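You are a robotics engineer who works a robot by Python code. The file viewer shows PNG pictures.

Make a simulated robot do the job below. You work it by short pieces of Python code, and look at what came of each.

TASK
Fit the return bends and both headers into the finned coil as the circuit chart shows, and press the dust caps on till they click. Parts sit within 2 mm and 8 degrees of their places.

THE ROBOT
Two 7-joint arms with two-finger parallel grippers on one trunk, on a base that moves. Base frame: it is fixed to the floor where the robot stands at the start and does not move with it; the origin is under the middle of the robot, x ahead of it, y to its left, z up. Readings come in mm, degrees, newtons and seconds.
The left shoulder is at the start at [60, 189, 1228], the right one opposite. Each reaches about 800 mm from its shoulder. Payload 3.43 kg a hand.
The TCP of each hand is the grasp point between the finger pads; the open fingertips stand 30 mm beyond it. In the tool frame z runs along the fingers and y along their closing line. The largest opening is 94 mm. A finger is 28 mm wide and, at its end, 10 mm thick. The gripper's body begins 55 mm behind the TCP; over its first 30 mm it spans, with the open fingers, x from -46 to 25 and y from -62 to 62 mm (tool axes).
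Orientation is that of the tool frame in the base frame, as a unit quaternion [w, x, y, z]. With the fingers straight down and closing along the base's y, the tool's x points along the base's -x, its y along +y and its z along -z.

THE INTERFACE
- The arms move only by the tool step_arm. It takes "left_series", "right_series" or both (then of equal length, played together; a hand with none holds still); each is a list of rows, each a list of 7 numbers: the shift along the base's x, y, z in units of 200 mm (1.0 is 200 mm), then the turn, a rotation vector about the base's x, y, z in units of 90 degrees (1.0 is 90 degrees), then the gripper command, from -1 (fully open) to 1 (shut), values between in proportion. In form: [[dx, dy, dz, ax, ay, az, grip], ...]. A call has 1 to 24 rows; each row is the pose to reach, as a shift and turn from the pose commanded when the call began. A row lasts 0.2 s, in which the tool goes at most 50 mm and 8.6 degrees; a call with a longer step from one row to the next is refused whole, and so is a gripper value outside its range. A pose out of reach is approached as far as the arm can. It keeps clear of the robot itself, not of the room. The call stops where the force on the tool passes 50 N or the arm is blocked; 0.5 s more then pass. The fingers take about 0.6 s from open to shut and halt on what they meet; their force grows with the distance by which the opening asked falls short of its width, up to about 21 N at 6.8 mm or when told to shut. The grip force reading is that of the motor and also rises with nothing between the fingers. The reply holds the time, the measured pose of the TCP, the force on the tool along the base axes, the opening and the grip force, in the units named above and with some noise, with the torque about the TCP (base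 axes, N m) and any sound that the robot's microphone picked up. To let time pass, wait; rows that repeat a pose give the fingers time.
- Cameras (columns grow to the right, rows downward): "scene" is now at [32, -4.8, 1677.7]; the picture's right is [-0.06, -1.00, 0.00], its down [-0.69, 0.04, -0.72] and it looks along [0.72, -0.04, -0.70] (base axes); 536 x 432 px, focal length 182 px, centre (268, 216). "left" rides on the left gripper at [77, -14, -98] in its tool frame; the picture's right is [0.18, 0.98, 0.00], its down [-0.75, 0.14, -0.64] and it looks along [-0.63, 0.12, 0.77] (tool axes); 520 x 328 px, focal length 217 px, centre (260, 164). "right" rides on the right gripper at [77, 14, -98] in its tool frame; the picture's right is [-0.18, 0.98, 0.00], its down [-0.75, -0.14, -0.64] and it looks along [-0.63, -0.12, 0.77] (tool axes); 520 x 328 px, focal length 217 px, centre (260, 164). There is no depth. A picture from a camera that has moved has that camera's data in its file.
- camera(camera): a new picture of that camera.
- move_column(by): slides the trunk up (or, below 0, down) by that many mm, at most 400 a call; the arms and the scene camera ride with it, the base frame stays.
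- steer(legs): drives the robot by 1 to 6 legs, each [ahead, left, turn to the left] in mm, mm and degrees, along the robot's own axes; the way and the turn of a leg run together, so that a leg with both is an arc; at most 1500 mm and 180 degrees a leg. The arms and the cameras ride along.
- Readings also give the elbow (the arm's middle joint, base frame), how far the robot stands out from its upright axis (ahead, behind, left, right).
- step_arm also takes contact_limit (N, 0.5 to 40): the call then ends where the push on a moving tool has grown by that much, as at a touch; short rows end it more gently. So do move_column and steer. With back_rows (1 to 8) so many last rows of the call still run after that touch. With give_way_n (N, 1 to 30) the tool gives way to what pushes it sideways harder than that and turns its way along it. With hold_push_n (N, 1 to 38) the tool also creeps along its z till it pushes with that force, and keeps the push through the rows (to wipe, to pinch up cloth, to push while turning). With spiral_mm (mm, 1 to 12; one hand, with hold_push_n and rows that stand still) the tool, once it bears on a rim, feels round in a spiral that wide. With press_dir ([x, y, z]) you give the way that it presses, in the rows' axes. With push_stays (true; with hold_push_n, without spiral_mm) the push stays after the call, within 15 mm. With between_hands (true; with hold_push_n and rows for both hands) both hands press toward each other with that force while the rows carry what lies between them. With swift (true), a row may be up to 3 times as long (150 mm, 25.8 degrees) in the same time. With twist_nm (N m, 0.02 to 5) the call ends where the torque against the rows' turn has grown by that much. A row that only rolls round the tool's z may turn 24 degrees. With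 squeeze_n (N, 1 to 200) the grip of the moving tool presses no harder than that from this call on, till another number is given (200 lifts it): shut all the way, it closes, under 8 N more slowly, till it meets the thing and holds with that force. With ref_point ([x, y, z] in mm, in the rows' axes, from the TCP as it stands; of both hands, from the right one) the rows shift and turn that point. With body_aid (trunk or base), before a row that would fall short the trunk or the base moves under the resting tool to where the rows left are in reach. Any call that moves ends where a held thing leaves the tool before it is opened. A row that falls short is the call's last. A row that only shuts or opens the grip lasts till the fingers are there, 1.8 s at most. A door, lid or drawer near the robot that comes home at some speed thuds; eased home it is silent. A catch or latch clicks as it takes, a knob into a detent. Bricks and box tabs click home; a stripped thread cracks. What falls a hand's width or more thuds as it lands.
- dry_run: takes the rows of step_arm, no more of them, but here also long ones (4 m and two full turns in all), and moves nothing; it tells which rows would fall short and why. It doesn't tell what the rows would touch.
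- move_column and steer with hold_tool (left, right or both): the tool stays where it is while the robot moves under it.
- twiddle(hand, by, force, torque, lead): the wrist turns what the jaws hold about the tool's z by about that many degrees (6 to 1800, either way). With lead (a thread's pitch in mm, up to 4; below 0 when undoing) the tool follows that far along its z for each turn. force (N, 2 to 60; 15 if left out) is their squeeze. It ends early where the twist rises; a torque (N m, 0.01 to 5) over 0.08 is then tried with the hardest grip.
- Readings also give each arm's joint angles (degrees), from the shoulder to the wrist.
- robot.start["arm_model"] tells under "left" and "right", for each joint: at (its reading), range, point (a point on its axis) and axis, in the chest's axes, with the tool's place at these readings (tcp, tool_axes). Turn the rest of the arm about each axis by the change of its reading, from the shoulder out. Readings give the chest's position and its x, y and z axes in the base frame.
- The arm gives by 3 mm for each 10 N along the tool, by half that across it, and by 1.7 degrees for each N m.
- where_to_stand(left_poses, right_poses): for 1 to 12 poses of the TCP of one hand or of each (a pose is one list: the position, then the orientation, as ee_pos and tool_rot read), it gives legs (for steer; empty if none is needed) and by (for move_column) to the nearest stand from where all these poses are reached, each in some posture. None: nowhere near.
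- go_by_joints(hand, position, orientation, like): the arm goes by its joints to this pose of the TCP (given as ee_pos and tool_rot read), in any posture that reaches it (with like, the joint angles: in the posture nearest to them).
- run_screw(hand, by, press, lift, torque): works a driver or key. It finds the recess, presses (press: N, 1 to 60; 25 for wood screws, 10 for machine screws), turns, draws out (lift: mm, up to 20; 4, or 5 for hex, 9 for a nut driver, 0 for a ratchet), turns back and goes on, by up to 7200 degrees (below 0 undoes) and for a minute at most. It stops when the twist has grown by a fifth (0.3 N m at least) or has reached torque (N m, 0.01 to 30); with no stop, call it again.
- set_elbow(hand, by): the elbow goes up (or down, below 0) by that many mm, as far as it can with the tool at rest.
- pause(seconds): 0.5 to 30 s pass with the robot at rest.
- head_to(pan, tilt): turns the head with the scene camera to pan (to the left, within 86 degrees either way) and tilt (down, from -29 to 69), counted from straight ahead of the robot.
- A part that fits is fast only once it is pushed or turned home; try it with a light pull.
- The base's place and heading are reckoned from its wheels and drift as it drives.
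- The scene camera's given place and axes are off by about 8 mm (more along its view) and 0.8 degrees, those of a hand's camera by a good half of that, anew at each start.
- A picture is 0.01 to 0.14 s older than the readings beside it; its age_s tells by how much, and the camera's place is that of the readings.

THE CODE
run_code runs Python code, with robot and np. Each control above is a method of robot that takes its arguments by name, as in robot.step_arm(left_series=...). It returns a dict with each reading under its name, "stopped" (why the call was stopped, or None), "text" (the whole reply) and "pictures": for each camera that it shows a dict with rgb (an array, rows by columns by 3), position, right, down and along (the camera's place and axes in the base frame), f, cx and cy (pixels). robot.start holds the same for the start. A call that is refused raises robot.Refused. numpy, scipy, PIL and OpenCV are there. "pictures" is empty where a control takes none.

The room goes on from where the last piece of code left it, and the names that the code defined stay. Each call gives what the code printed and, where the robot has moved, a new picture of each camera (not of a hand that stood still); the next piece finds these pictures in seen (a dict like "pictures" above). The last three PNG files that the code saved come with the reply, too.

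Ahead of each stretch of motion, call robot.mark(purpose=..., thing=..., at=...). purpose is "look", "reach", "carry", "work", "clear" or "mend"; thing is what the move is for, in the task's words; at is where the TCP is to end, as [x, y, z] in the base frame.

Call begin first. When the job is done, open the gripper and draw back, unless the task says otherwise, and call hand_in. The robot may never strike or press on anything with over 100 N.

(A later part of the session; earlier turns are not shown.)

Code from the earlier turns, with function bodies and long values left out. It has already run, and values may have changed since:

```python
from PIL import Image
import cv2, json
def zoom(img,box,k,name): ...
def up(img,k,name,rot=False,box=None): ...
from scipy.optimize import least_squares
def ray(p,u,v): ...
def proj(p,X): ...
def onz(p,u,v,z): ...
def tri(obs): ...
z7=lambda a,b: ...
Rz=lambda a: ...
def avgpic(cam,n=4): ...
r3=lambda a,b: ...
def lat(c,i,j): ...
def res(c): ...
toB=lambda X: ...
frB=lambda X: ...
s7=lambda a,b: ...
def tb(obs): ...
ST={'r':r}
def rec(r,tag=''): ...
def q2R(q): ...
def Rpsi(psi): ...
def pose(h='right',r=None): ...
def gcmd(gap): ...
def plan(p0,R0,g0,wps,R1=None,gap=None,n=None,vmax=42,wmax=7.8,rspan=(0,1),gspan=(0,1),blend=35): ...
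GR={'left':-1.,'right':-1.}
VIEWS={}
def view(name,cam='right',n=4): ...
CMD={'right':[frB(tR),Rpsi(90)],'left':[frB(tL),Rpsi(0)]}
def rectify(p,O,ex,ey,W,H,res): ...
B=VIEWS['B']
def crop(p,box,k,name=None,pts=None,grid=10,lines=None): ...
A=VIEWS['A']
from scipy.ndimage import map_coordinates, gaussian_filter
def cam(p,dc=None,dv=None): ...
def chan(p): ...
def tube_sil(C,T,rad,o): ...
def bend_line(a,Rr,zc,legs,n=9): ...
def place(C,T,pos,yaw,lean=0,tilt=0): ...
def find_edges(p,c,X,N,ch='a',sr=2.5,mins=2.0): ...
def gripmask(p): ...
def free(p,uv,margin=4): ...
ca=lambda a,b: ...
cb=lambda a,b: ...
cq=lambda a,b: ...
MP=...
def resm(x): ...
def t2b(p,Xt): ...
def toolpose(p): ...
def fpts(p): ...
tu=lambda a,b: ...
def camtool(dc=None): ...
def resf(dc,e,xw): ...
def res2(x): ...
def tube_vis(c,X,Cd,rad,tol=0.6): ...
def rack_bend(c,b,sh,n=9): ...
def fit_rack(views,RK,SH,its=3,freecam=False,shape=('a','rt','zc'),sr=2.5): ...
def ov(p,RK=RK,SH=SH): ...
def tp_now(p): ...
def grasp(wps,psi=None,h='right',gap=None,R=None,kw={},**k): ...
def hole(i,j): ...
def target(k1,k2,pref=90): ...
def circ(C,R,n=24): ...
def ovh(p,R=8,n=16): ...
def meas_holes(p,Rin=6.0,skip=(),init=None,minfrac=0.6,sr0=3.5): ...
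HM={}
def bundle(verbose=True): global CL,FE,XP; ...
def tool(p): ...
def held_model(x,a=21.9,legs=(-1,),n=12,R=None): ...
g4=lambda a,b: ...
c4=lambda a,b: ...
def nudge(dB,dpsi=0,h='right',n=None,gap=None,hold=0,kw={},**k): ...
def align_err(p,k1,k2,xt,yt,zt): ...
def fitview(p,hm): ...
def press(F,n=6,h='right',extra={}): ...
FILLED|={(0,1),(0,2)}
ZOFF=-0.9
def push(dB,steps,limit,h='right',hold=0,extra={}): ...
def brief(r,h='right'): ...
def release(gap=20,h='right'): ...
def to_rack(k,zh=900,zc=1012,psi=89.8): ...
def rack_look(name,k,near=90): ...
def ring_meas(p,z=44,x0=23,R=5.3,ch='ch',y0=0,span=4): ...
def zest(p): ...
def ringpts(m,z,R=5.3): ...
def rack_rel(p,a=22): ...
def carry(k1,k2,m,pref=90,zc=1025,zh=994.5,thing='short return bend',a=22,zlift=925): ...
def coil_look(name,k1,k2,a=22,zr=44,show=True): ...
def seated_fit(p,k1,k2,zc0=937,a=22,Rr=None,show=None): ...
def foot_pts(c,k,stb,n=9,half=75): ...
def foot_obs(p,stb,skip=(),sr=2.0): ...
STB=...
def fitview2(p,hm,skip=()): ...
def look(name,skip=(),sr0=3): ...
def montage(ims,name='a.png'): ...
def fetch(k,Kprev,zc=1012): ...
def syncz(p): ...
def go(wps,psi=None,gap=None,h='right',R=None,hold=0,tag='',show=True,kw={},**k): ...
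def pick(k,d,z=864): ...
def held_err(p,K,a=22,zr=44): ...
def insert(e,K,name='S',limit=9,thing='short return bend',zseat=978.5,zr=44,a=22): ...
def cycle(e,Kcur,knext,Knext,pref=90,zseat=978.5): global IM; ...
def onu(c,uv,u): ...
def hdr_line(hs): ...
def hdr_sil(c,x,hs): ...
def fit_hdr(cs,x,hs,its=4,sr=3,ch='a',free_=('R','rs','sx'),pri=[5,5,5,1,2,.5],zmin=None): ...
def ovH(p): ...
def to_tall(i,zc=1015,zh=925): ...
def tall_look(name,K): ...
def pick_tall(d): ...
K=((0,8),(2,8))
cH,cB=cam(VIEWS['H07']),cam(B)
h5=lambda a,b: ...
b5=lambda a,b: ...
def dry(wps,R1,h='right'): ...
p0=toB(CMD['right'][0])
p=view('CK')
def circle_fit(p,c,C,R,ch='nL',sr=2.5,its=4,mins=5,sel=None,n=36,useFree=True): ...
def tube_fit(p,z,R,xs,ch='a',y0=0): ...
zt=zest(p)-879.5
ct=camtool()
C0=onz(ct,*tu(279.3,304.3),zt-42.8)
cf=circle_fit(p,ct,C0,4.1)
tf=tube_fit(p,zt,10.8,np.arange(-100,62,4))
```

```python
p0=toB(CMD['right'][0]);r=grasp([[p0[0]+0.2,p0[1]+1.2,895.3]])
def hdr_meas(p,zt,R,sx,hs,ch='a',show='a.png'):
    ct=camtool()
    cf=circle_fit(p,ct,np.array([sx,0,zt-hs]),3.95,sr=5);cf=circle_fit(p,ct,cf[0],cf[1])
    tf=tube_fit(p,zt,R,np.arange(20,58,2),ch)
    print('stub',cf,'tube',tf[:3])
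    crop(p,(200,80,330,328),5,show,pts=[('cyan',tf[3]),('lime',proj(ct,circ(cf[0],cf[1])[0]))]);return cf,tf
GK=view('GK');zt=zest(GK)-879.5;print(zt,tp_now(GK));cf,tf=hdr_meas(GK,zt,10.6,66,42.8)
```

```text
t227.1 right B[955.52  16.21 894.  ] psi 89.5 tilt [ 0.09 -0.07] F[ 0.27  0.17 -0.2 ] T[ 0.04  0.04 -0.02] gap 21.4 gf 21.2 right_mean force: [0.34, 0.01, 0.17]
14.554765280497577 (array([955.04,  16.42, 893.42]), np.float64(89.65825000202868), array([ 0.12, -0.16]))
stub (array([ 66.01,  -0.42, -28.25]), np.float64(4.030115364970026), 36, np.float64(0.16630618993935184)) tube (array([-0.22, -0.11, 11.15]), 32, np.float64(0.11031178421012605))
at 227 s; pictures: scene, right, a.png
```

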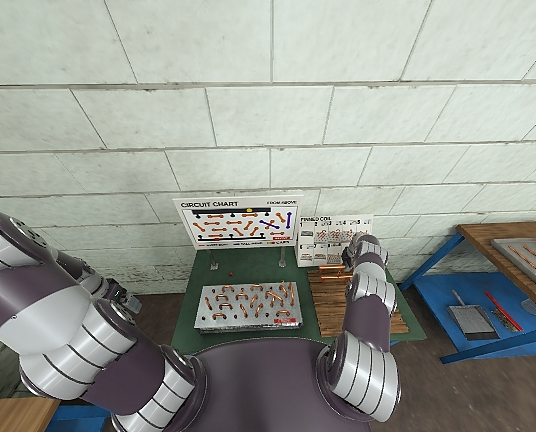

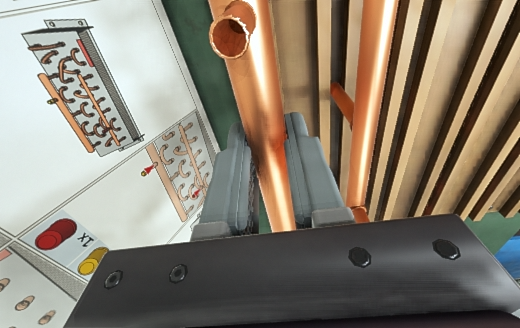

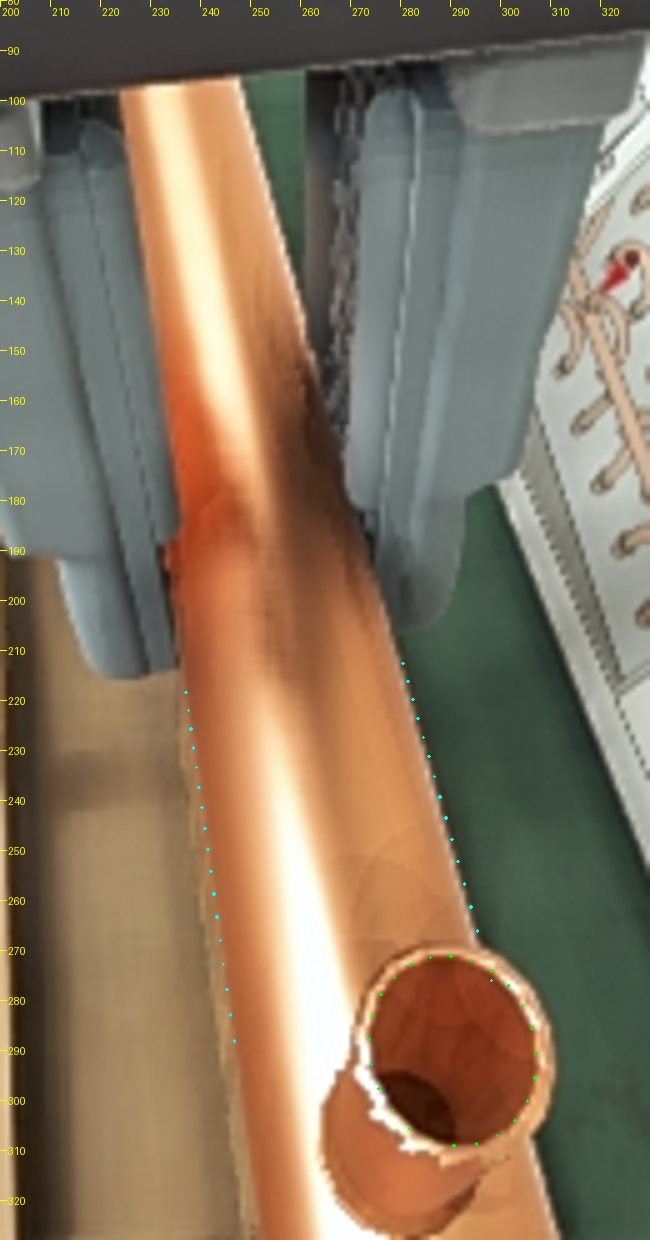

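```python
T=hole(0,3);p0=toB(CMD['right'][0]);T2=T[:2]-[1.7,0.5]
robot.mark(purpose='carry',thing='thick header',at=frB([T[0],T[1],1009]).tolist())
r=go([[p0[0],p0[1],985],[900,190,1092],[T2[0],T2[1],1092],[T2[0],T2[1],1027]],psi=89.6,blend=[40,70,30],vmax=42)
def look_h(name,skip,side):
    p=view(name);hm=meas_holes(p,skip=set(skip)|FILLED,minfrac=0.8);HM[name]=hm
    print('view',*fitview2(p,hm,skip),'tool',tool(p)[0],tp_now(p));return p
row0=[(0,j) for j in range(9)]
HK1=look_h('HK1',row0,0)
cf,tf=hdr_meas(HK1,14.55,11,66,42.8,ch='ch',show='b.png')
c=cam(HK1);crop(HK1,(0,90,330,328),4,'a.png',pts=ovh(HK1,6.7,16)+[('lime',proj(c,foot_pts(c,k,STB)[0][ok])) for k,ok,_,_ in foot_obs(HK1,STB,row0)])
```

```text
t232.9 right B[ 835.08  564.13 1025.9 ] psi 89.5 tilt [-0.07 -0.09] F[ 0.82 -0.42 -1.1 ] T[ 0.01  0.   -0.03] gap 21.4 gf 20.9
view [ 0.18  0.84  0.12 -0.03 -0.01  0.  ] 2 10 0.26 tool [ 835.78  564.87 1025.55] (array([ 835.78,  564.86, 1025.55]), np.float64(89.67285220206753), array([-0.11, -0.18]))
stub (array([ 66.  ,  -0.41, -28.25]), np.float64(4.024240588616386), 36, np.float64(0.1280551169942418)) tube (array([ 0.07, -0.01, 10.67]), 32, np.float64(0.07710445350217997))
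at 233 s; pictures: scene, right, b.png, a.png
```

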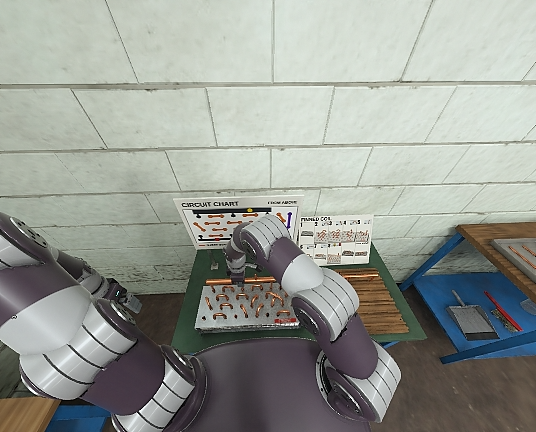

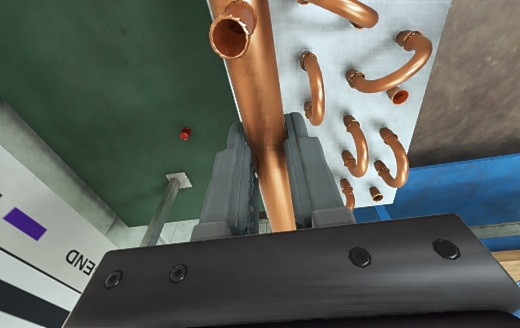

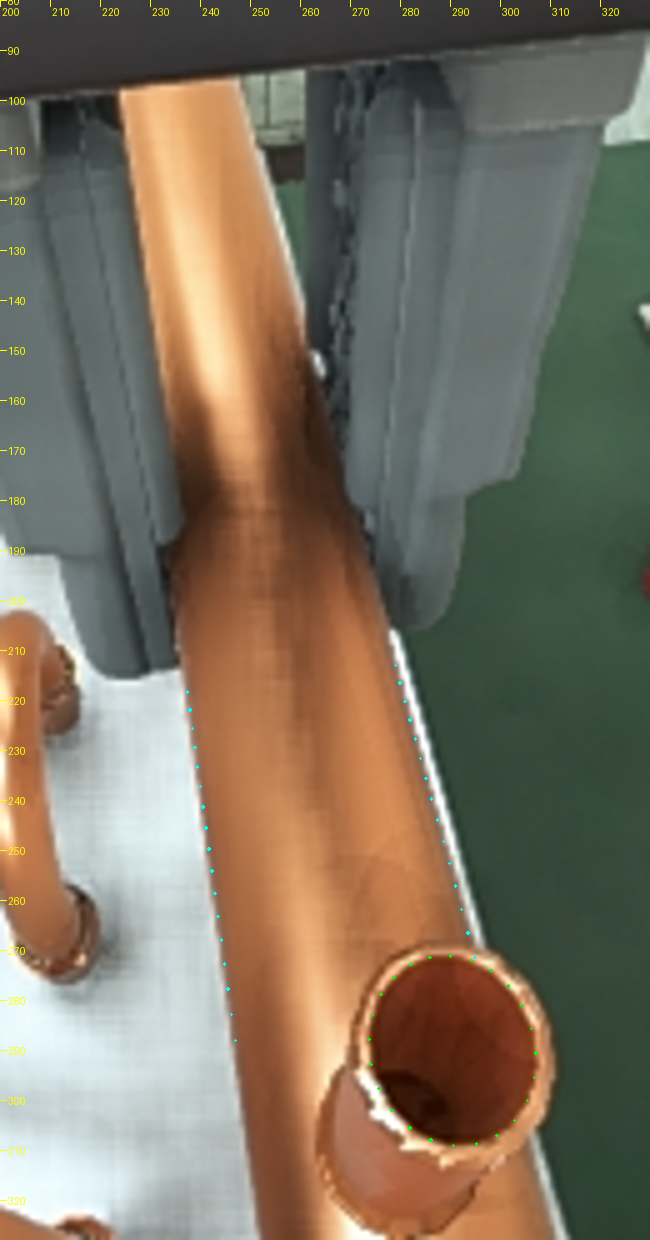

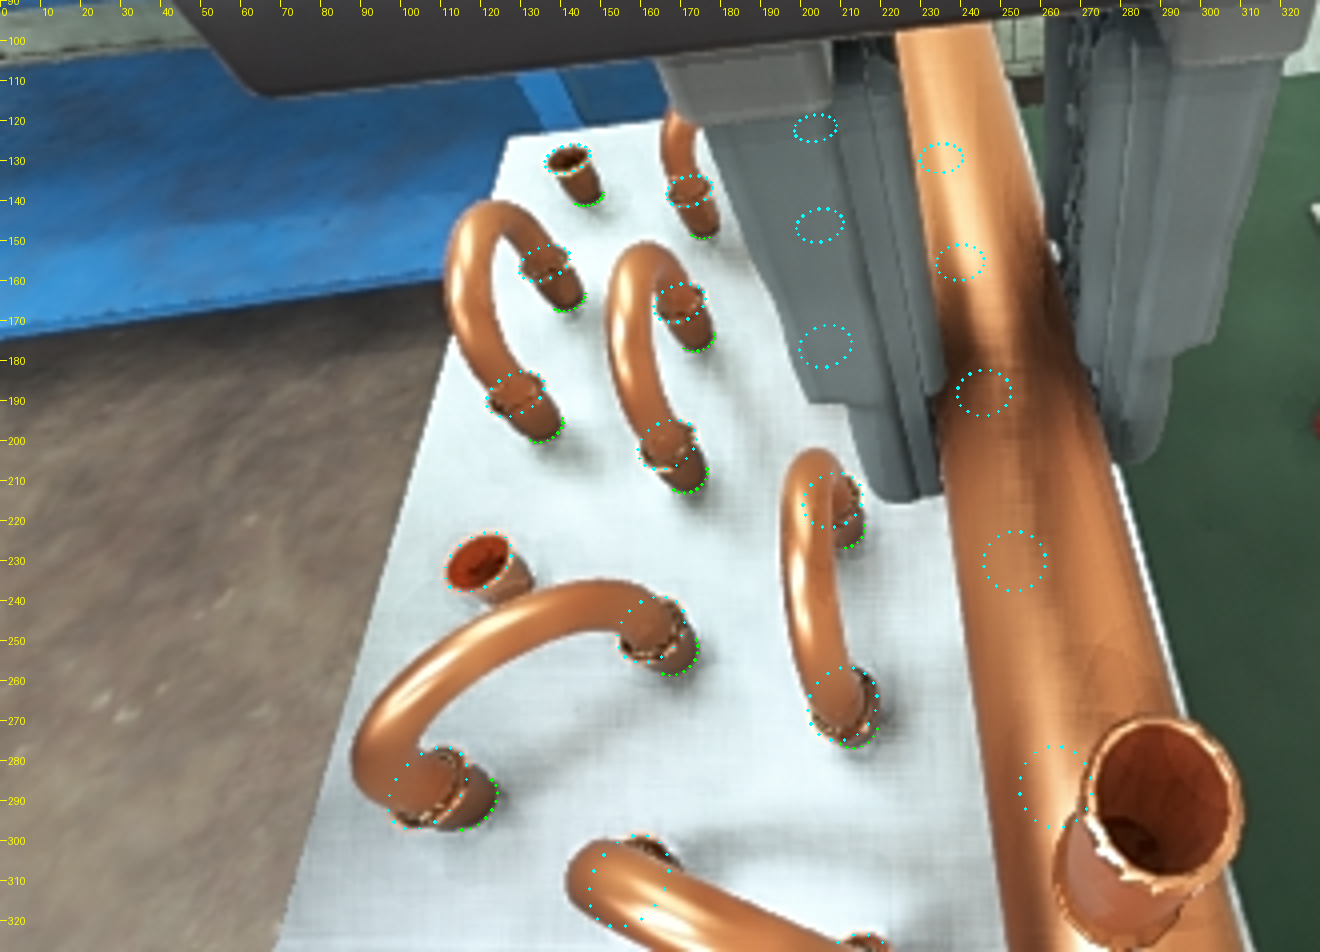

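```python
def hdr_err(p,row,xt,yt,zt):
    o,M=tool(p);return np.array([hole(row,j)-(o+M@[xt+sx,yt,zt]) for j,sx in((0,-132),(3,0),(6,132))])
E=hdr_err(HK1,0,0,0.2,86.5);print(E)
syncz(HK1);e=E.mean(0);D=tool(HK1)[0][2]-1009.2
robot.mark(purpose='work',thing='thick header',at=[*CMD['right'][0][:2].tolist(),1009])
r=push(e[:2],np.r_[1.5,np.linspace(4,D-1,6),D+1.2,D+3.4,D+5.6,D+7.8],11)
SK=look_h('SK',row0,0);print(hdr_err(SK,0,0,0.2,86.5))
cf,tf=hdr_meas(SK,14.55,11,66,42.8,ch='ch',show='b.png')
sc=view('SKS','scene',6);zoom(sc['rgb'],(190,255,320,340),10,'a.png')
```

```text
[[ 0.28  0.75 -7.16]
 [ 0.39  0.69 -7.59]
 [ 0.5   0.64 -8.01]]
t235.7 right B[ 835.65  566.02 1010.  ] psi 89.7 tilt [ 0.02 -0.16] F[-0.54 -0.75 -0.4 ] T[ 0.05 -0.06  0.06] gap 21.4 gf 21.2 stopped in row 11 (right hand): the force on the tool changed by as much as was asked; the commanded pose now lies on the row's line, as far along as 
view [ 0.53  0.21 -1.06 -0.03 -0.02  0.07] 2 10 0.32 tool [ 836.45  565.88 1009.17] (array([ 836.46,  565.88, 1009.17]), np.float64(89.72794996452114), array([ 0.02, -0.28]))
[[-0.45 -0.12  9.43]
 [-0.46 -0.17  8.79]
 [-0.48 -0.23  8.16]]
stub (array([ 66.12,  -0.34, -28.25]), np.float64(4.014970339296851), 36, np.float64(0.13714515055430718)) tube (array([ 0.08,  0.02, 10.69]), 32, np.float64(0.07839201564501003))
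at 236 s; pictures: scene, right, b.png, a.png
```

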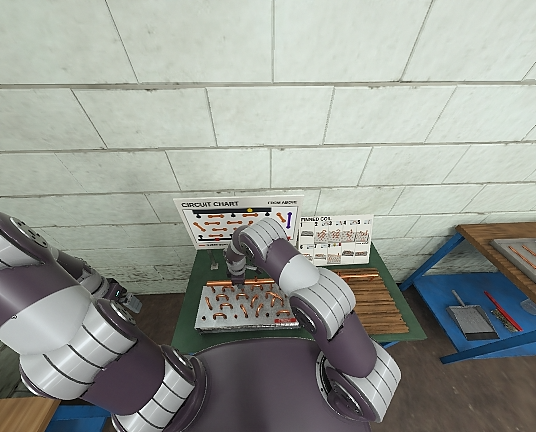

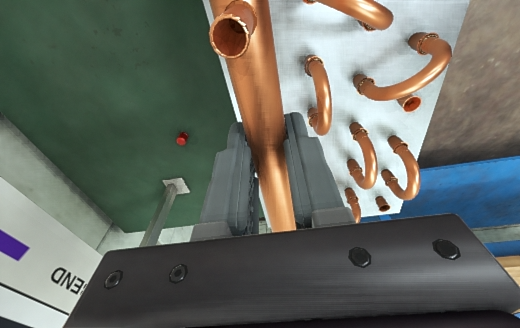

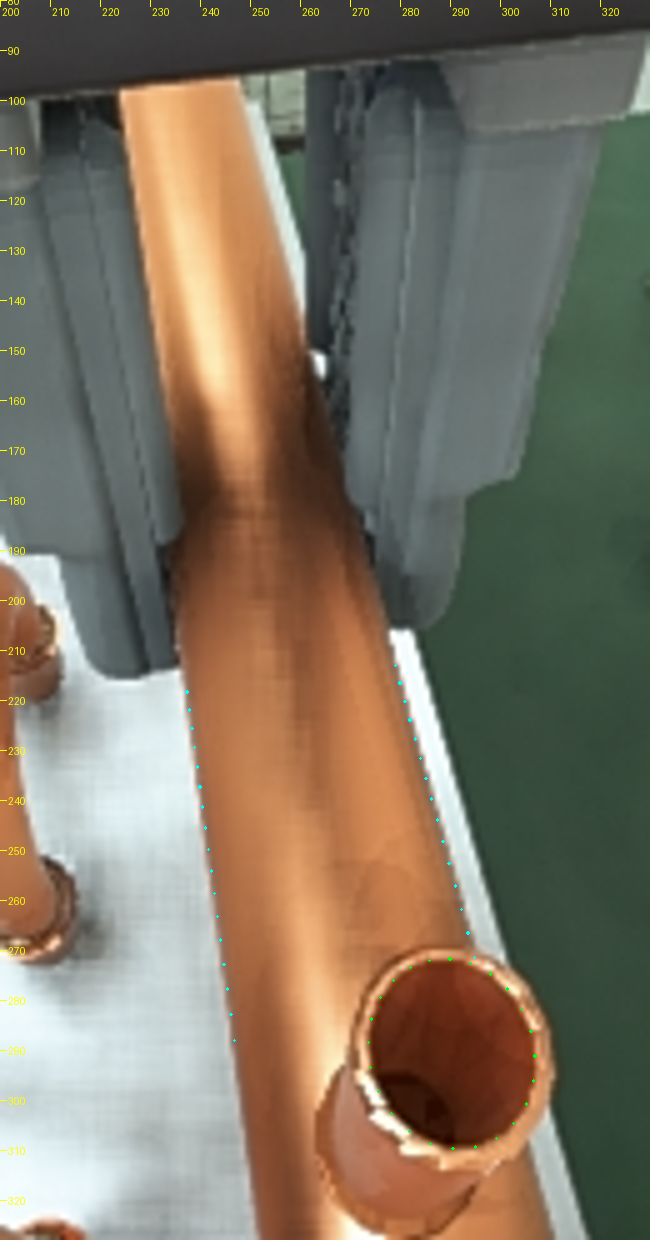

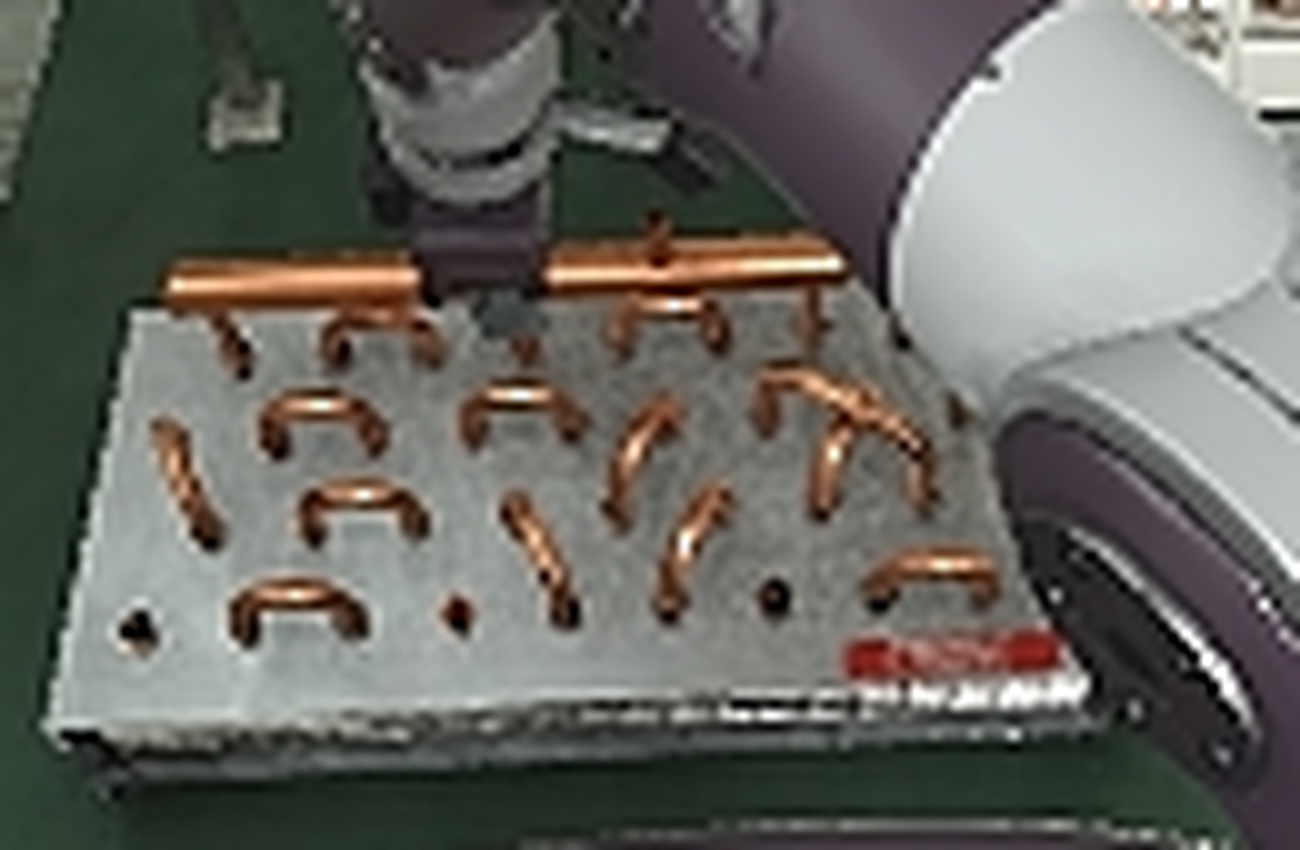

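```python
FILLED.update({(0,0),(0,3),(0,6)});CMD['right'][0][2]=tool(SK)[0][2]-ZOFF-0.3
p0=toB(CMD['right'][0])
robot.mark(purpose='clear',thing='thick header',at=[*CMD['right'][0][:2].tolist(),1085])
release(32)
robot.mark(purpose='reach',thing='thin header',at=frB([900.8,16.1,890]).tolist())
r=go([[p0[0],p0[1],1088],[870,290,1075],[900.0,16.1,1000],[900.0,16.1,948]],psi=89.7,gap=28,blend=[25,90,35],gspan=(0.25,0.6),vmax=46)
p=view('CN');print(tp_now(p))
crop(p,(150,80,350,328),5,'a.png',pts=ovH(p)[:1])
```

```text
t241.4 right B[900.06  14.62 946.8 ] psi 89.7 tilt [ 0.02 -0.16] F[ 0.65 -0.15 -0.5 ] T[ 0.01 -0.01 -0.01] gap 28.2 gf 0.1
(array([900.48,  15.26, 947.4 ]), np.float64(89.70553440554185), array([-0.  , -0.08]))
at 241 s; pictures: scene, right, a.png
```

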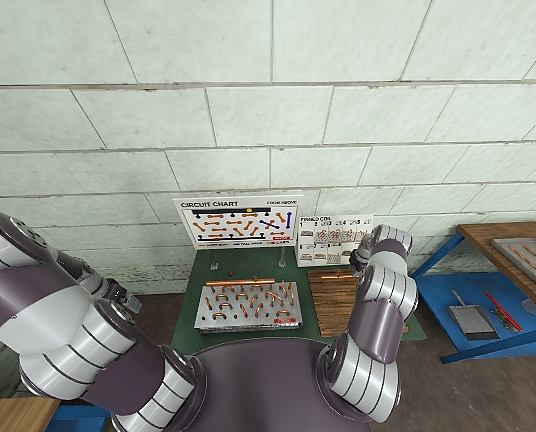

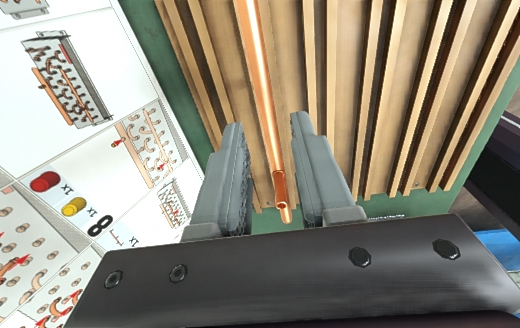

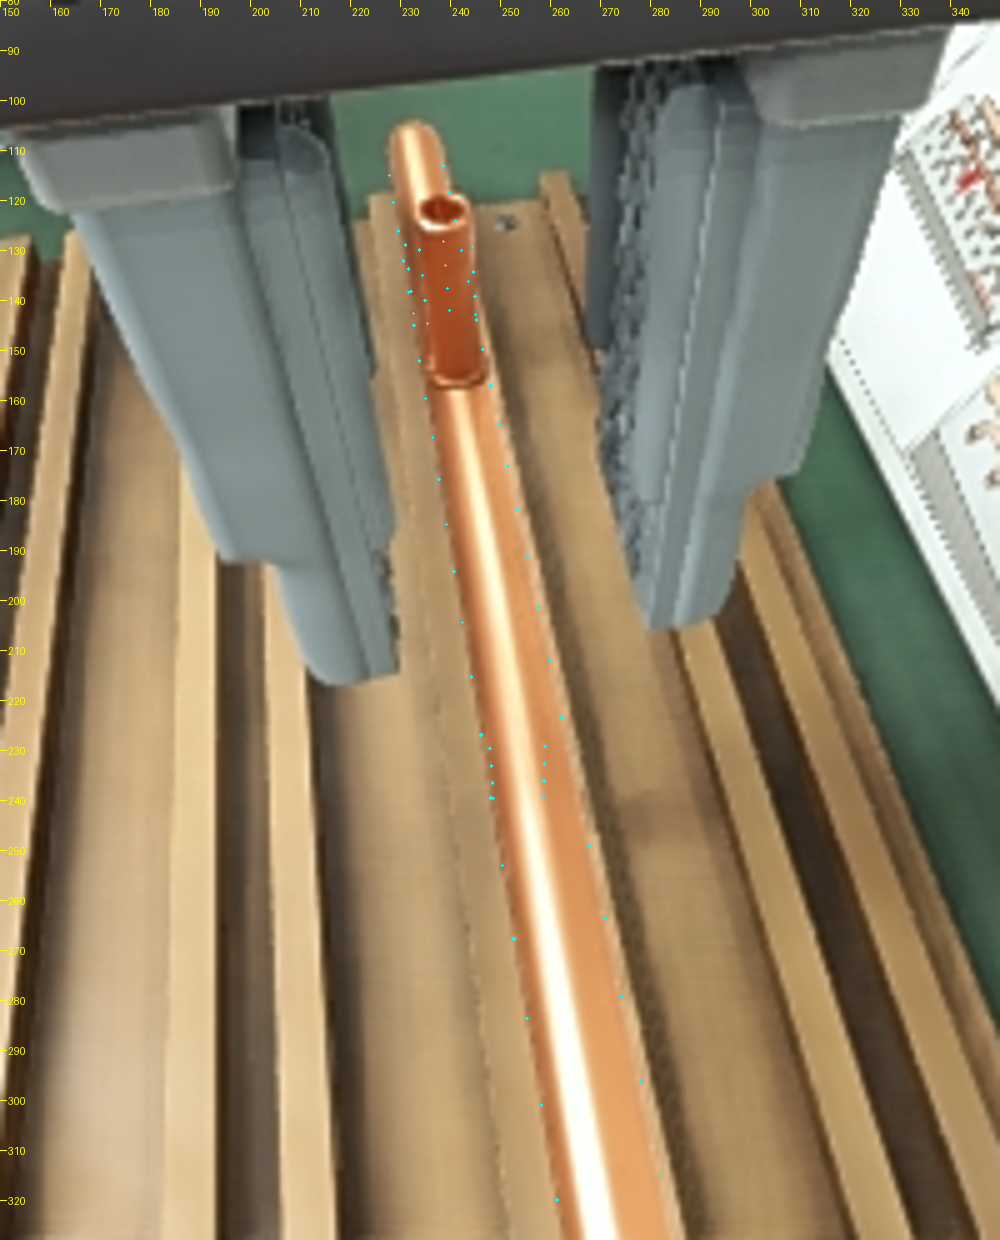

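```python
CN=VIEWS['CN'];zt=zest(CN)-874.07;ct=camtool()
cf=circle_fit(CN,ct,onz(ct,*tu(238.2,122),zt-43.5),3.95,sr=1.5);print(zt,cf)
tf=tube_fit(CN,zt,6.35,np.arange(-50,66,3));print(tf[:3])
M=toolpose(CN)[1];d=M@[0,tf[0][0],zt-16];print(d)
p0=toB(CMD['right'][0]);r=grasp([[p0[0]+d[0],p0[1]+0.8,890.5]],psi=89.7+tf[0][1]*-1)
GN=view('GN');print(tp_now(GN));zt=zest(GN)-874.07
tf=tube_fit(GN,zt,6.35,np.arange(20,66,2));print(zt,tf[:3])
crop(GN,(150,80,350,328),4,'a.png',pts=[('cyan',tf[3])])
```

```text
73.02907030603376 (array([-68.56,  -0.53,  29.53]), np.float64(3.5315049341386193), 36, np.float64(0.1755437636123542))
(array([-0.46, -0.03,  6.21]), 78, np.float64(0.11763646350467824))
[  0.46  -0.08 -57.03]
t243.3 right B[901.03  17.42 889.7 ] psi 89.7 tilt [-0.07 -0.09] F[-0.38  0.73  0.5 ] T[ 0.11 -0.    0.02] gap 12.2 gf 20.8 right_mean force: [-0.08, -0.04, -0.3]
(array([901.24,  17.48, 889.4 ]), np.float64(89.77413840223737), array([-0.09, -0.13]))
15.506010357966261 (array([ 0.57, -0.06,  6.3 ]), 41, np.float64(0.16918353469870653))
at 243 s; pictures: scene, right, a.png
```

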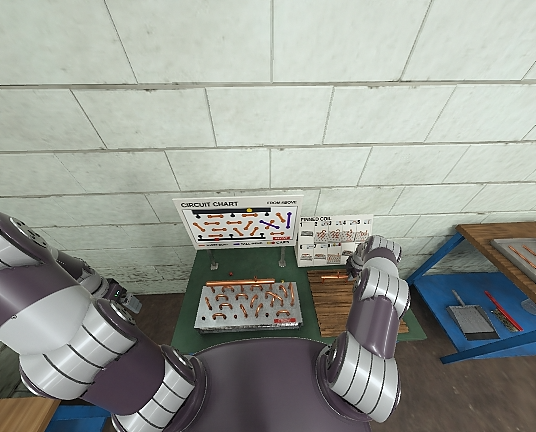

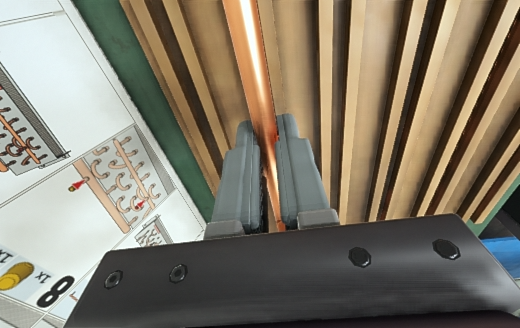

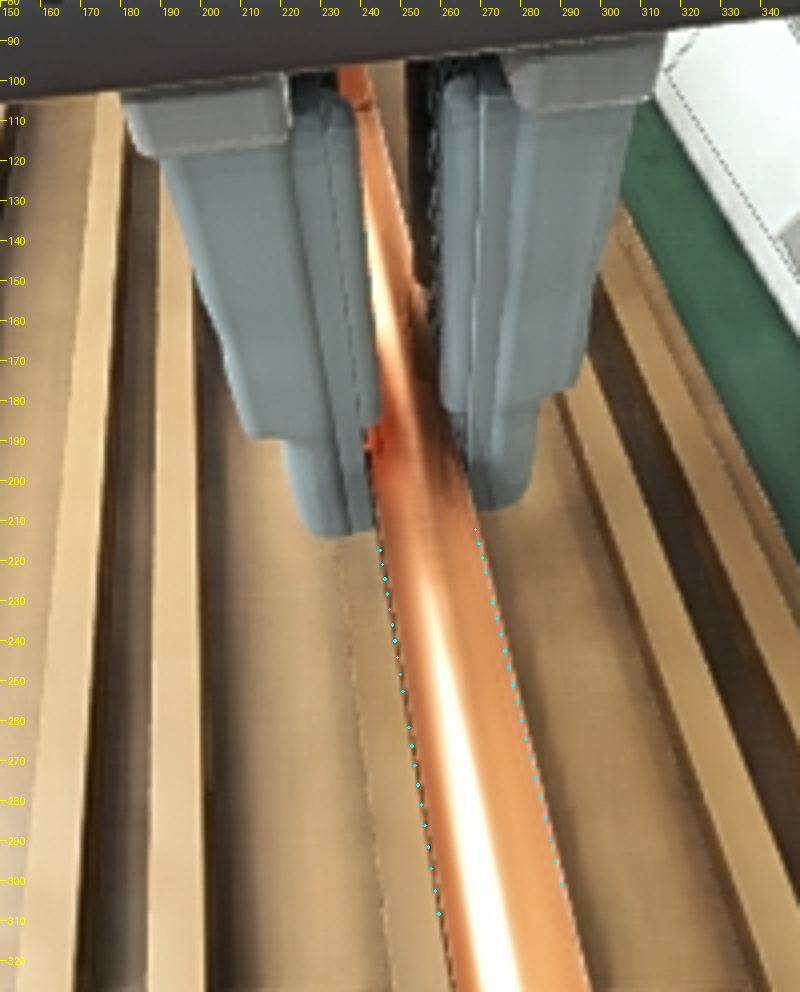

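```python
PS=np.array([[1045.78,216.55,866.33],[1041.59,141.38,857.37],[1080.74,172.03,925.06],[1117.45,180.1,989.5],[1103.82,149.16,966.11],[1034.12,76.13,843.69]])
co=np.linalg.lstsq(np.c_[np.ones(6),PS[:,2]-880],PS[:,0]-0.0049*PS[:,1],rcond=None)[0];print(co)
PL=np.array([co[0],0.0049,co[1]])
def sheetX(w,z,pl=PL): return np.stack([pl[0]+pl[1]*w+pl[2]*(z-880),w+0*z,z+0*w],-1)
res=0.5;ws=np.arange(260,-130,-res);zs=np.arange(1000,803,-res*0.866);WW,ZZ=np.meshgrid(ws,zs)
vs_=['CN','GN','CK','GK','CT1'];RE={}
for v in vs_:
    p=VIEWS[v];p.pop('dv',None);c=cam(p);X=sheetX(WW,ZZ);uv=proj(c,X);chan(p)
    img=cv2.remap(p['Lm'].astype(np.float32),(uv[...,0]-.5).astype(np.float32),(uv[...,1]-.5).astype(np.float32),cv2.INTER_CUBIC)
    ok=(uv[...,0]>2)&(uv[...,0]<518)&(uv[...,1]>2)&(uv[...,1]<326)&free(p,uv.reshape(-1,2),10).reshape(WW.shape)&((X-c['position'])@c['along']>20)
    RE[v]=(gaussian_filter(img,1.0),ok)
montage([Image.fromarray((np.clip(RE[v][0]*2.55,0,255)*RE[v][1]).astype(np.uint8)).convert('RGB').resize((520,350)) for v in('CN','GN','GK')])
def match(a,b,step=30,hw=20,sr=12):
    A_,ma=RE[a];B_,mb=RE[b];out=[]
    for y in range(hw+sr,A_.shape[0]-hw-sr,step):
        for x in range(hw+sr,A_.shape[1]-hw-sr,step):
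            if not ma[y-hw:y+hw+1,x-hw:x+hw+1].all() or not mb[y-hw-4:y+hw+5,x-hw-4:x+hw+5].all(): continue
            t=A_[y-hw:y+hw+1,x-hw:x+hw+1];gy,gx=np.gradient(t);ev=np.linalg.eigvalsh([[(gx*gx).mean(),(gx*gy).mean()],[(gx*gy).mean(),(gy*gy).mean()]])
            if ev[0]<0.4: continue
            R_=cv2.matchTemplate(B_[y-hw-sr:y+hw+sr+1,x-hw-sr:x+hw+sr+1],t,cv2.TM_CCOEFF_NORMED);j,i=np.unravel_index(R_.argmax(),R_.shape)
            if R_.max()<0.9 or min(i,j)<1 or max(i,j)>2*sr-1: continue
            di=.5*(R_[j,i-1]-R_[j,i+1])/(R_[j,i-1]-2*R_[j,i]+R_[j,i+1]);dj=.5*(R_[j-1,i]-R_[j+1,i])/(R_[j-1,i]-2*R_[j,i]+R_[j+1,i])
            Xa=sheetX(ws[x],zs[y]);Xb=sheetX(ws[x]-(i+di-sr)*res,zs[y]-(j+dj-sr)*res*.866)
            out.append((proj(cam(VIEWS[a]),Xa),proj(cam(VIEWS[b]),Xb)))
    return np.array(out)
MT={(a,b):match(a,b) for i,a in enumerate(vs_) for b in vs_[i+1:]}
print({k:len(v) for k,v in MT.items()})
```

```text
[1053.76    0.57]
{('CN', 'GN'): 33, ('CN', 'CK'): 29, ('CN', 'GK'): 29, ('CN', 'CT1'): 23, ('GN', 'CK'): 12, ('GN', 'GK'): 16, ('GN', 'CT1'): 17, ('CK', 'GK'): 28, ('CK', 'CT1'): 9, ('GK', 'CT1'): 14}
at 243 s; pictures: a.png
```

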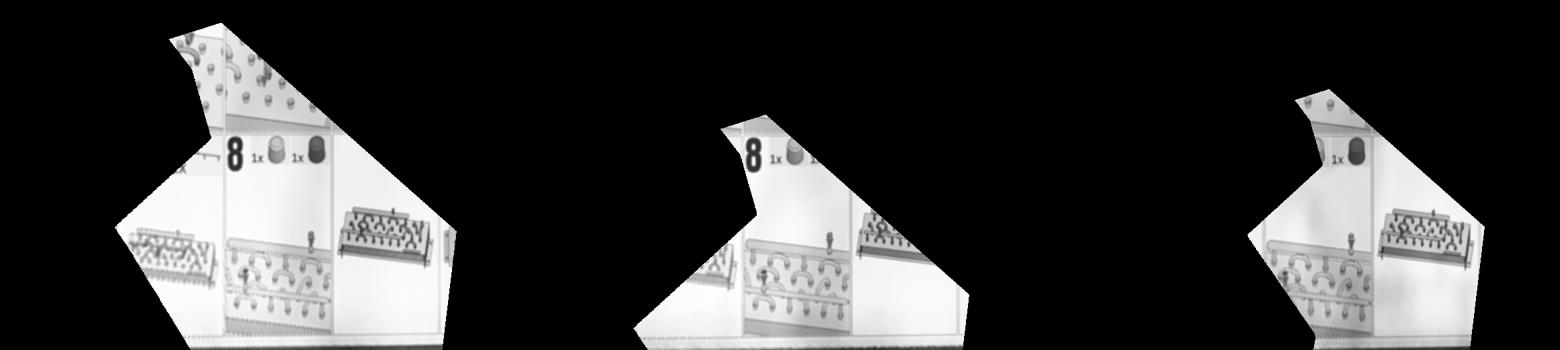

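```python
def on_sheet(c,uv,pl):
    d=c['along']+np.outer((uv[:,0]-260)/c['f'],c['right'])+np.outer((uv[:,1]-164)/c['f'],c['down'])
    n=np.array([1,-pl[1],-pl[2]]);k=pl[0]-880*pl[2];t=(k-n@c['position'])/(d@n);return c['position']+d*t[:,None]
def rs(x):
    pl=x[:3];dv=dict(zip(vs_,x[3:].reshape(-1,6)));cs={v:cam(VIEWS[v],None,dv[v]) for v in vs_};o=[]
    for (a,b),m in MT.items():
        if len(m): o.append(((proj(cs[b],on_sheet(cs[a],m[:,0],pl))-m[:,1])/0.12).ravel())
    o+=[dv[v]/[.7,.7,.7,.06,.06,.06] for v in vs_]+[(pl-PL)/[1.5,.005,.01]]
    return np.concatenate(o)
f=least_squares(rs,np.r_[PL,np.zeros(30)],loss='soft_l1',x_scale='jac');print(f.x[:3],np.median(np.abs(f.fun))*.12)
for v,d in zip(vs_,f.x[3:].reshape(-1,6)): VIEWS[v]['dv']=d;print(v,d,tool(VIEWS[v])[0])
# thin header's middle leg, seen from the side in CK, GK and CT1
def leg_fit(views,C0,zs_):
    x=np.array([*C0,4.7])
    for it in range(4):
        obs=[]
        for v in views:
            p=VIEWS[v];c=cam(p);C=np.array([[x[0],x[1],z] for z in zs_[v]]);X,N=tube_sil(C,np.tile([0,0,1.],(len(C),1)),x[2],c['position'])
            e,nn,ok,g=find_edges(p,c,X,N,'a',sr=2,mins=3);ok&=free(p,e);obs.append((v,c,ok,e,nn))
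        def r_(y):
            o=[]
            for v,c,ok,e,nn in obs:
                C=np.array([[y[0],y[1],z] for z in zs_[v]]);X=tube_sil(C,np.tile([0,0,1.],(len(C),1)),y[2],c['position'])[0];o.append(((proj(c,X)-e)*nn).sum(1)[ok]/.25)
            return np.concatenate(o+[[(y[0]-C0[0])/0.3]])
        x=least_squares(r_,x,loss='cauchy').x
    return x,[int(o[2].sum()) for o in obs]
uT=tool(CN)[0][0]+0.46
zz=np.arange(824,850,2.)
for vv in(['CK'],['GK'],['CT1'],['CK','GK','CT1']): print(vv,leg_fit(vv,[uT,16.1],{v:zz for v in vv}))
print('stub by CN',onz(cam(CN),*proj(camtool(),cf[0]),917.5),'thick stub',t2b(GK,[66,-.4,-28.25]))
print(tri([(cam(CN),*proj(camtool(),cf[0])),(cam(B),*MP['thinstub']['B']),(cam(A),*MP['thinstub']['A'])]))
```

```text
[1053.96   -0.      0.58] 0.032726756190271544
CN [-0.04  0.14 -0.13 -0.06  0.04  0.02] [900.35  15.31 947.19]
GN [-0.02 -0.9   0.38 -0.   -0.   -0.06] [901.3   16.56 889.78]
CK [-0.39  0.59 -0.68  0.02 -0.05 -0.01] [955.38  15.47 930.96]
GK [ 0.69  0.32  0.38  0.05  0.01 -0.04] [955.76  16.81 893.87]
CT1 [-0.14 -0.36 -0.03 -0.02 -0.01  0.06] [846.7    6.88 924.45]
['CK'] (array([900.8 ,  16.84,   4.4 ]), [18])
['GK'] (array([900.81,  16.69,   4.49]), [24])
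['CT1'] (array([900.81,  16.12,   4.39]), [25])
['CK', 'GK', 'CT1'] (array([900.99,  16.38,   4.45]), [18, 24, 25])
stub by CN [901.18  83.8  917.5 ] thick stub [955.67 -49.13 922.24]
(array([901.51,  82.64, 918.39]), [array([-0.5, -0. ]), array([0. , 0.3]), array([-0.2, -0.2])])
at 243 s; pictures: none, as the robot has not moved
```

```python
T=hole(3,3);p0=toB(CMD['right'][0]);T2=T[:2]-[1.2,0.7]+[0.5,0]
robot.mark(purpose='carry',thing='thin header',at=frB([T[0],T[1],1005]).tolist())
r=go([[p0[0],p0[1],975],[750,150,1084],[T2[0],T2[1],1084],[T2[0],T2[1],1022]],psi=89.65,blend=[40,70,30],vmax=42)
row3=[(3,j) for j in range(9)]
HN1=look_h('HN1',row3,0)
tf=tube_fit(HN1,15.6,6.35,np.arange(20,66,2),'ch');print(tf[:3],tube_fit(HN1,15.6,6.35,np.arange(20,66,2),'a')[:3])
c=cam(HN1);crop(HN1,(180,70,520,328),4,'a.png',pts=ovh(HN1,6.7,16)+[('lime',proj(c,foot_pts(c,k,STB)[0][ok])) for k,ok,_,_ in foot_obs(HN1,STB,row3)])
print(hdr_err(HN1,3,0,0.5,82.3))
montage([crop(q,(225,90,265,130),12) for q in(GN,HN1)],'b.png')
```

```text
t249.2 right B[ 721.41  586.52 1019.7 ] psi 89.7 tilt [-0.07 -0.09] F[-0.42 -0.41 -1.2 ] T[ 0.01  0.01 -0.02] gap 12.2 gf 21.3
view [ 1.08  0.45  0.59  0.01 -0.01 -0.01] 0 7 0.24 tool [ 722.34  587.6  1020.38] (array([ 722.34,  587.6 , 1020.38]), np.float64(89.74215786788328), array([-0.1 , -0.22]))
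(array([ 0.28, -0.19,  6.04]), 40, np.float64(0.09454991666249903)) (array([ 0.32, -0.23,  6.07]), 37, np.float64(0.09316262137171223))
[[-0.    0.62 -6.12]
 [-0.05  0.56 -6.62]
 [-0.1   0.5  -7.11]]
at 249 s; pictures: scene, right, a.png, b.png
```

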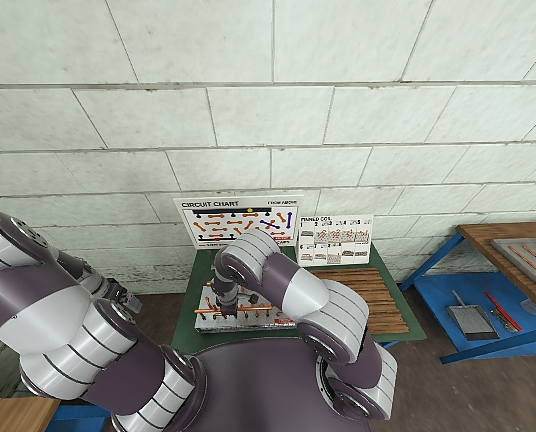

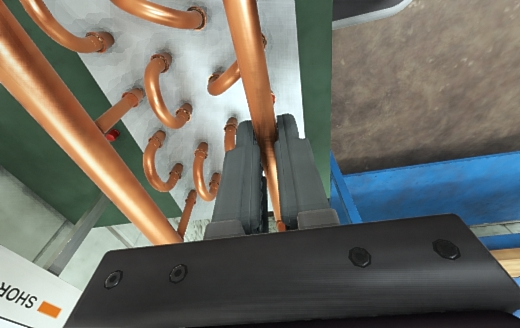

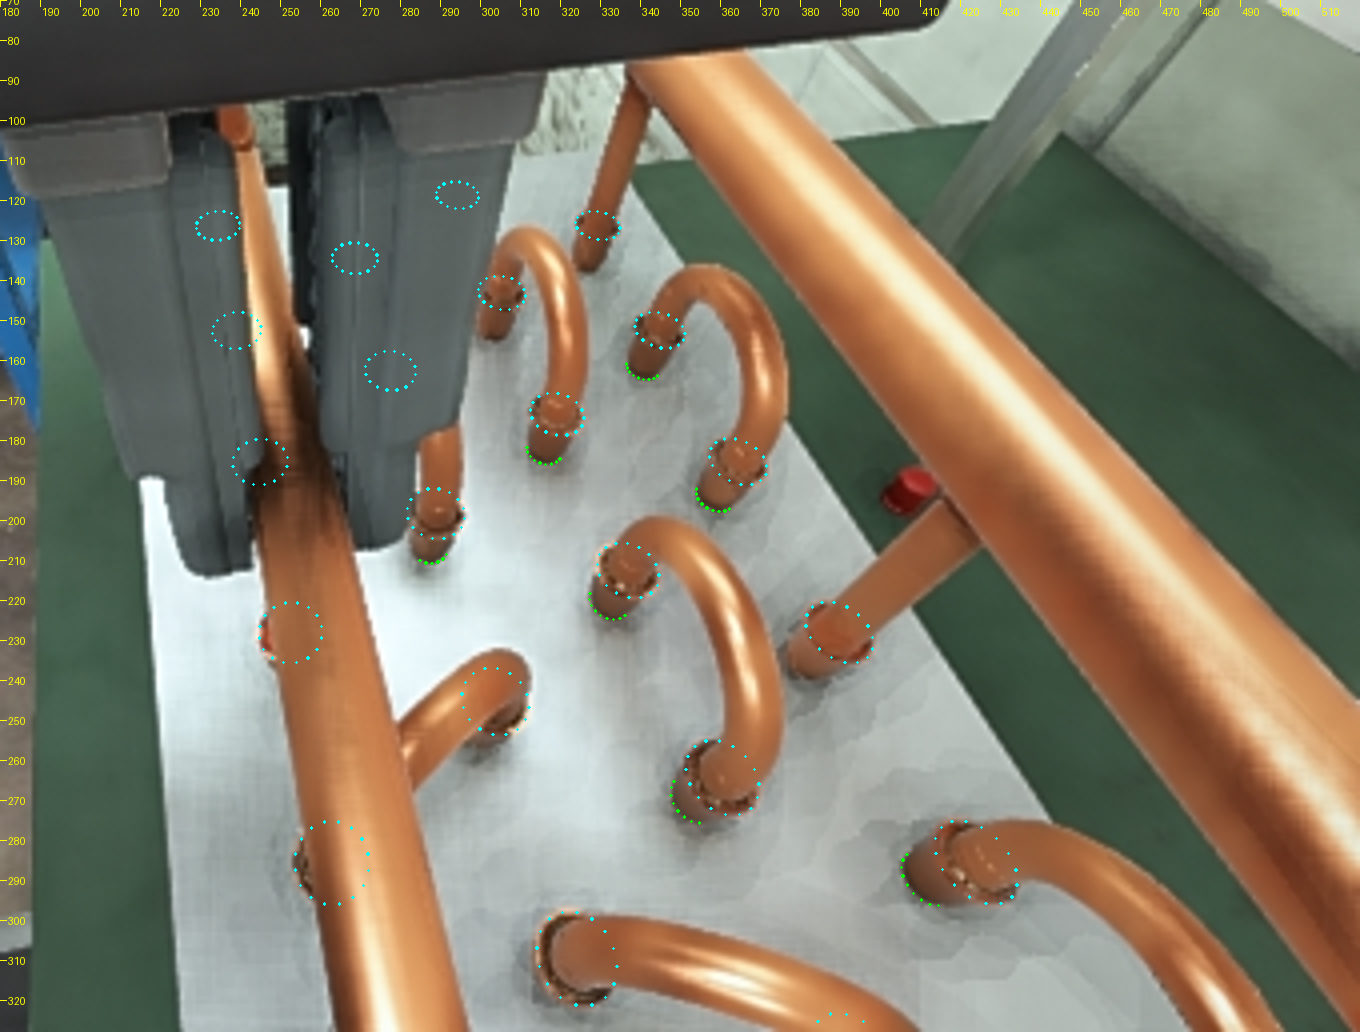

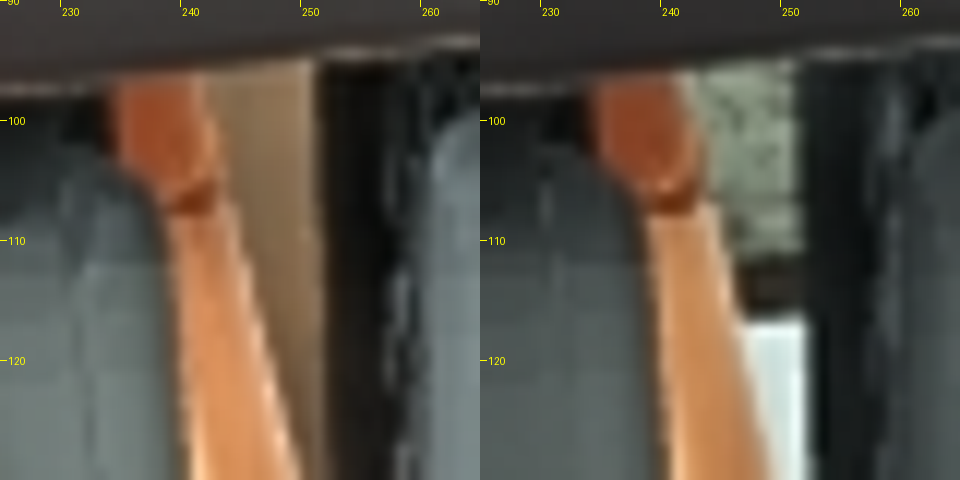

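```python
syncz(HN1);D=tool(HN1)[0][2]-1005
robot.mark(purpose='work',thing='thin header',at=[*CMD['right'][0][:2].tolist(),1005])
r=push([-0.1,0.4],np.r_[1.5,np.linspace(4,D-1,6),D+1.2,D+3.4,D+5.6,D+7.8],11)
SN=look_h('SN',row3,0);print(hdr_err(SN,3,0,0.5,82.3))
c=cam(SN)
x,hs,n,md=fit_hdr([(SN,c)],[*hole(0,3)[:2],994.7,89.72,0,0],dict(R=11,rs=4.5,sx=-66),ch='ch',free_=('R',),pri=[.5,.5,3,.2,2,.5],zmin=940);print(x,hs,n,md)
montage([crop(SN,(180,70,520,328),4,pts=[('cyan',proj(c,hdr_sil(c,x,hs)[0]))]),crop(SN,(225,90,265,130),6)])
```

```text
t252.0 right B[ 721.57  587.58 1003.8 ] psi 89.7 tilt [-0.07 -0.09] F[-0.12 -0.34 -1.5 ] T[-0.01 -0.01  0.01] gap 12.2 gf 21.1 stopped in row 11 (right hand): the force on the tool changed by as much as was asked; the commanded pose now lies on the row's line, as far along as 
view [ 0.08 -1.02  0.39 -0.02  0.    0.03] 0 8 0.23 tool [ 722.36  588.02 1004.56] (array([ 722.36,  588.02, 1004.56]), np.float64(89.74711506174413), array([-0.09, -0.16]))
[[-0.03  0.11  9.57]
 [-0.09  0.06  9.21]
 [-0.14 -0.    8.84]]
[835.73 565.43 994.55  89.78   0.81  -0.13] {'R': np.float64(10.721047786185482), 'rs': 4.5, 'sx': -66} [38] 0.15109210228496708
at 252 s; pictures: scene, right, a.png
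```

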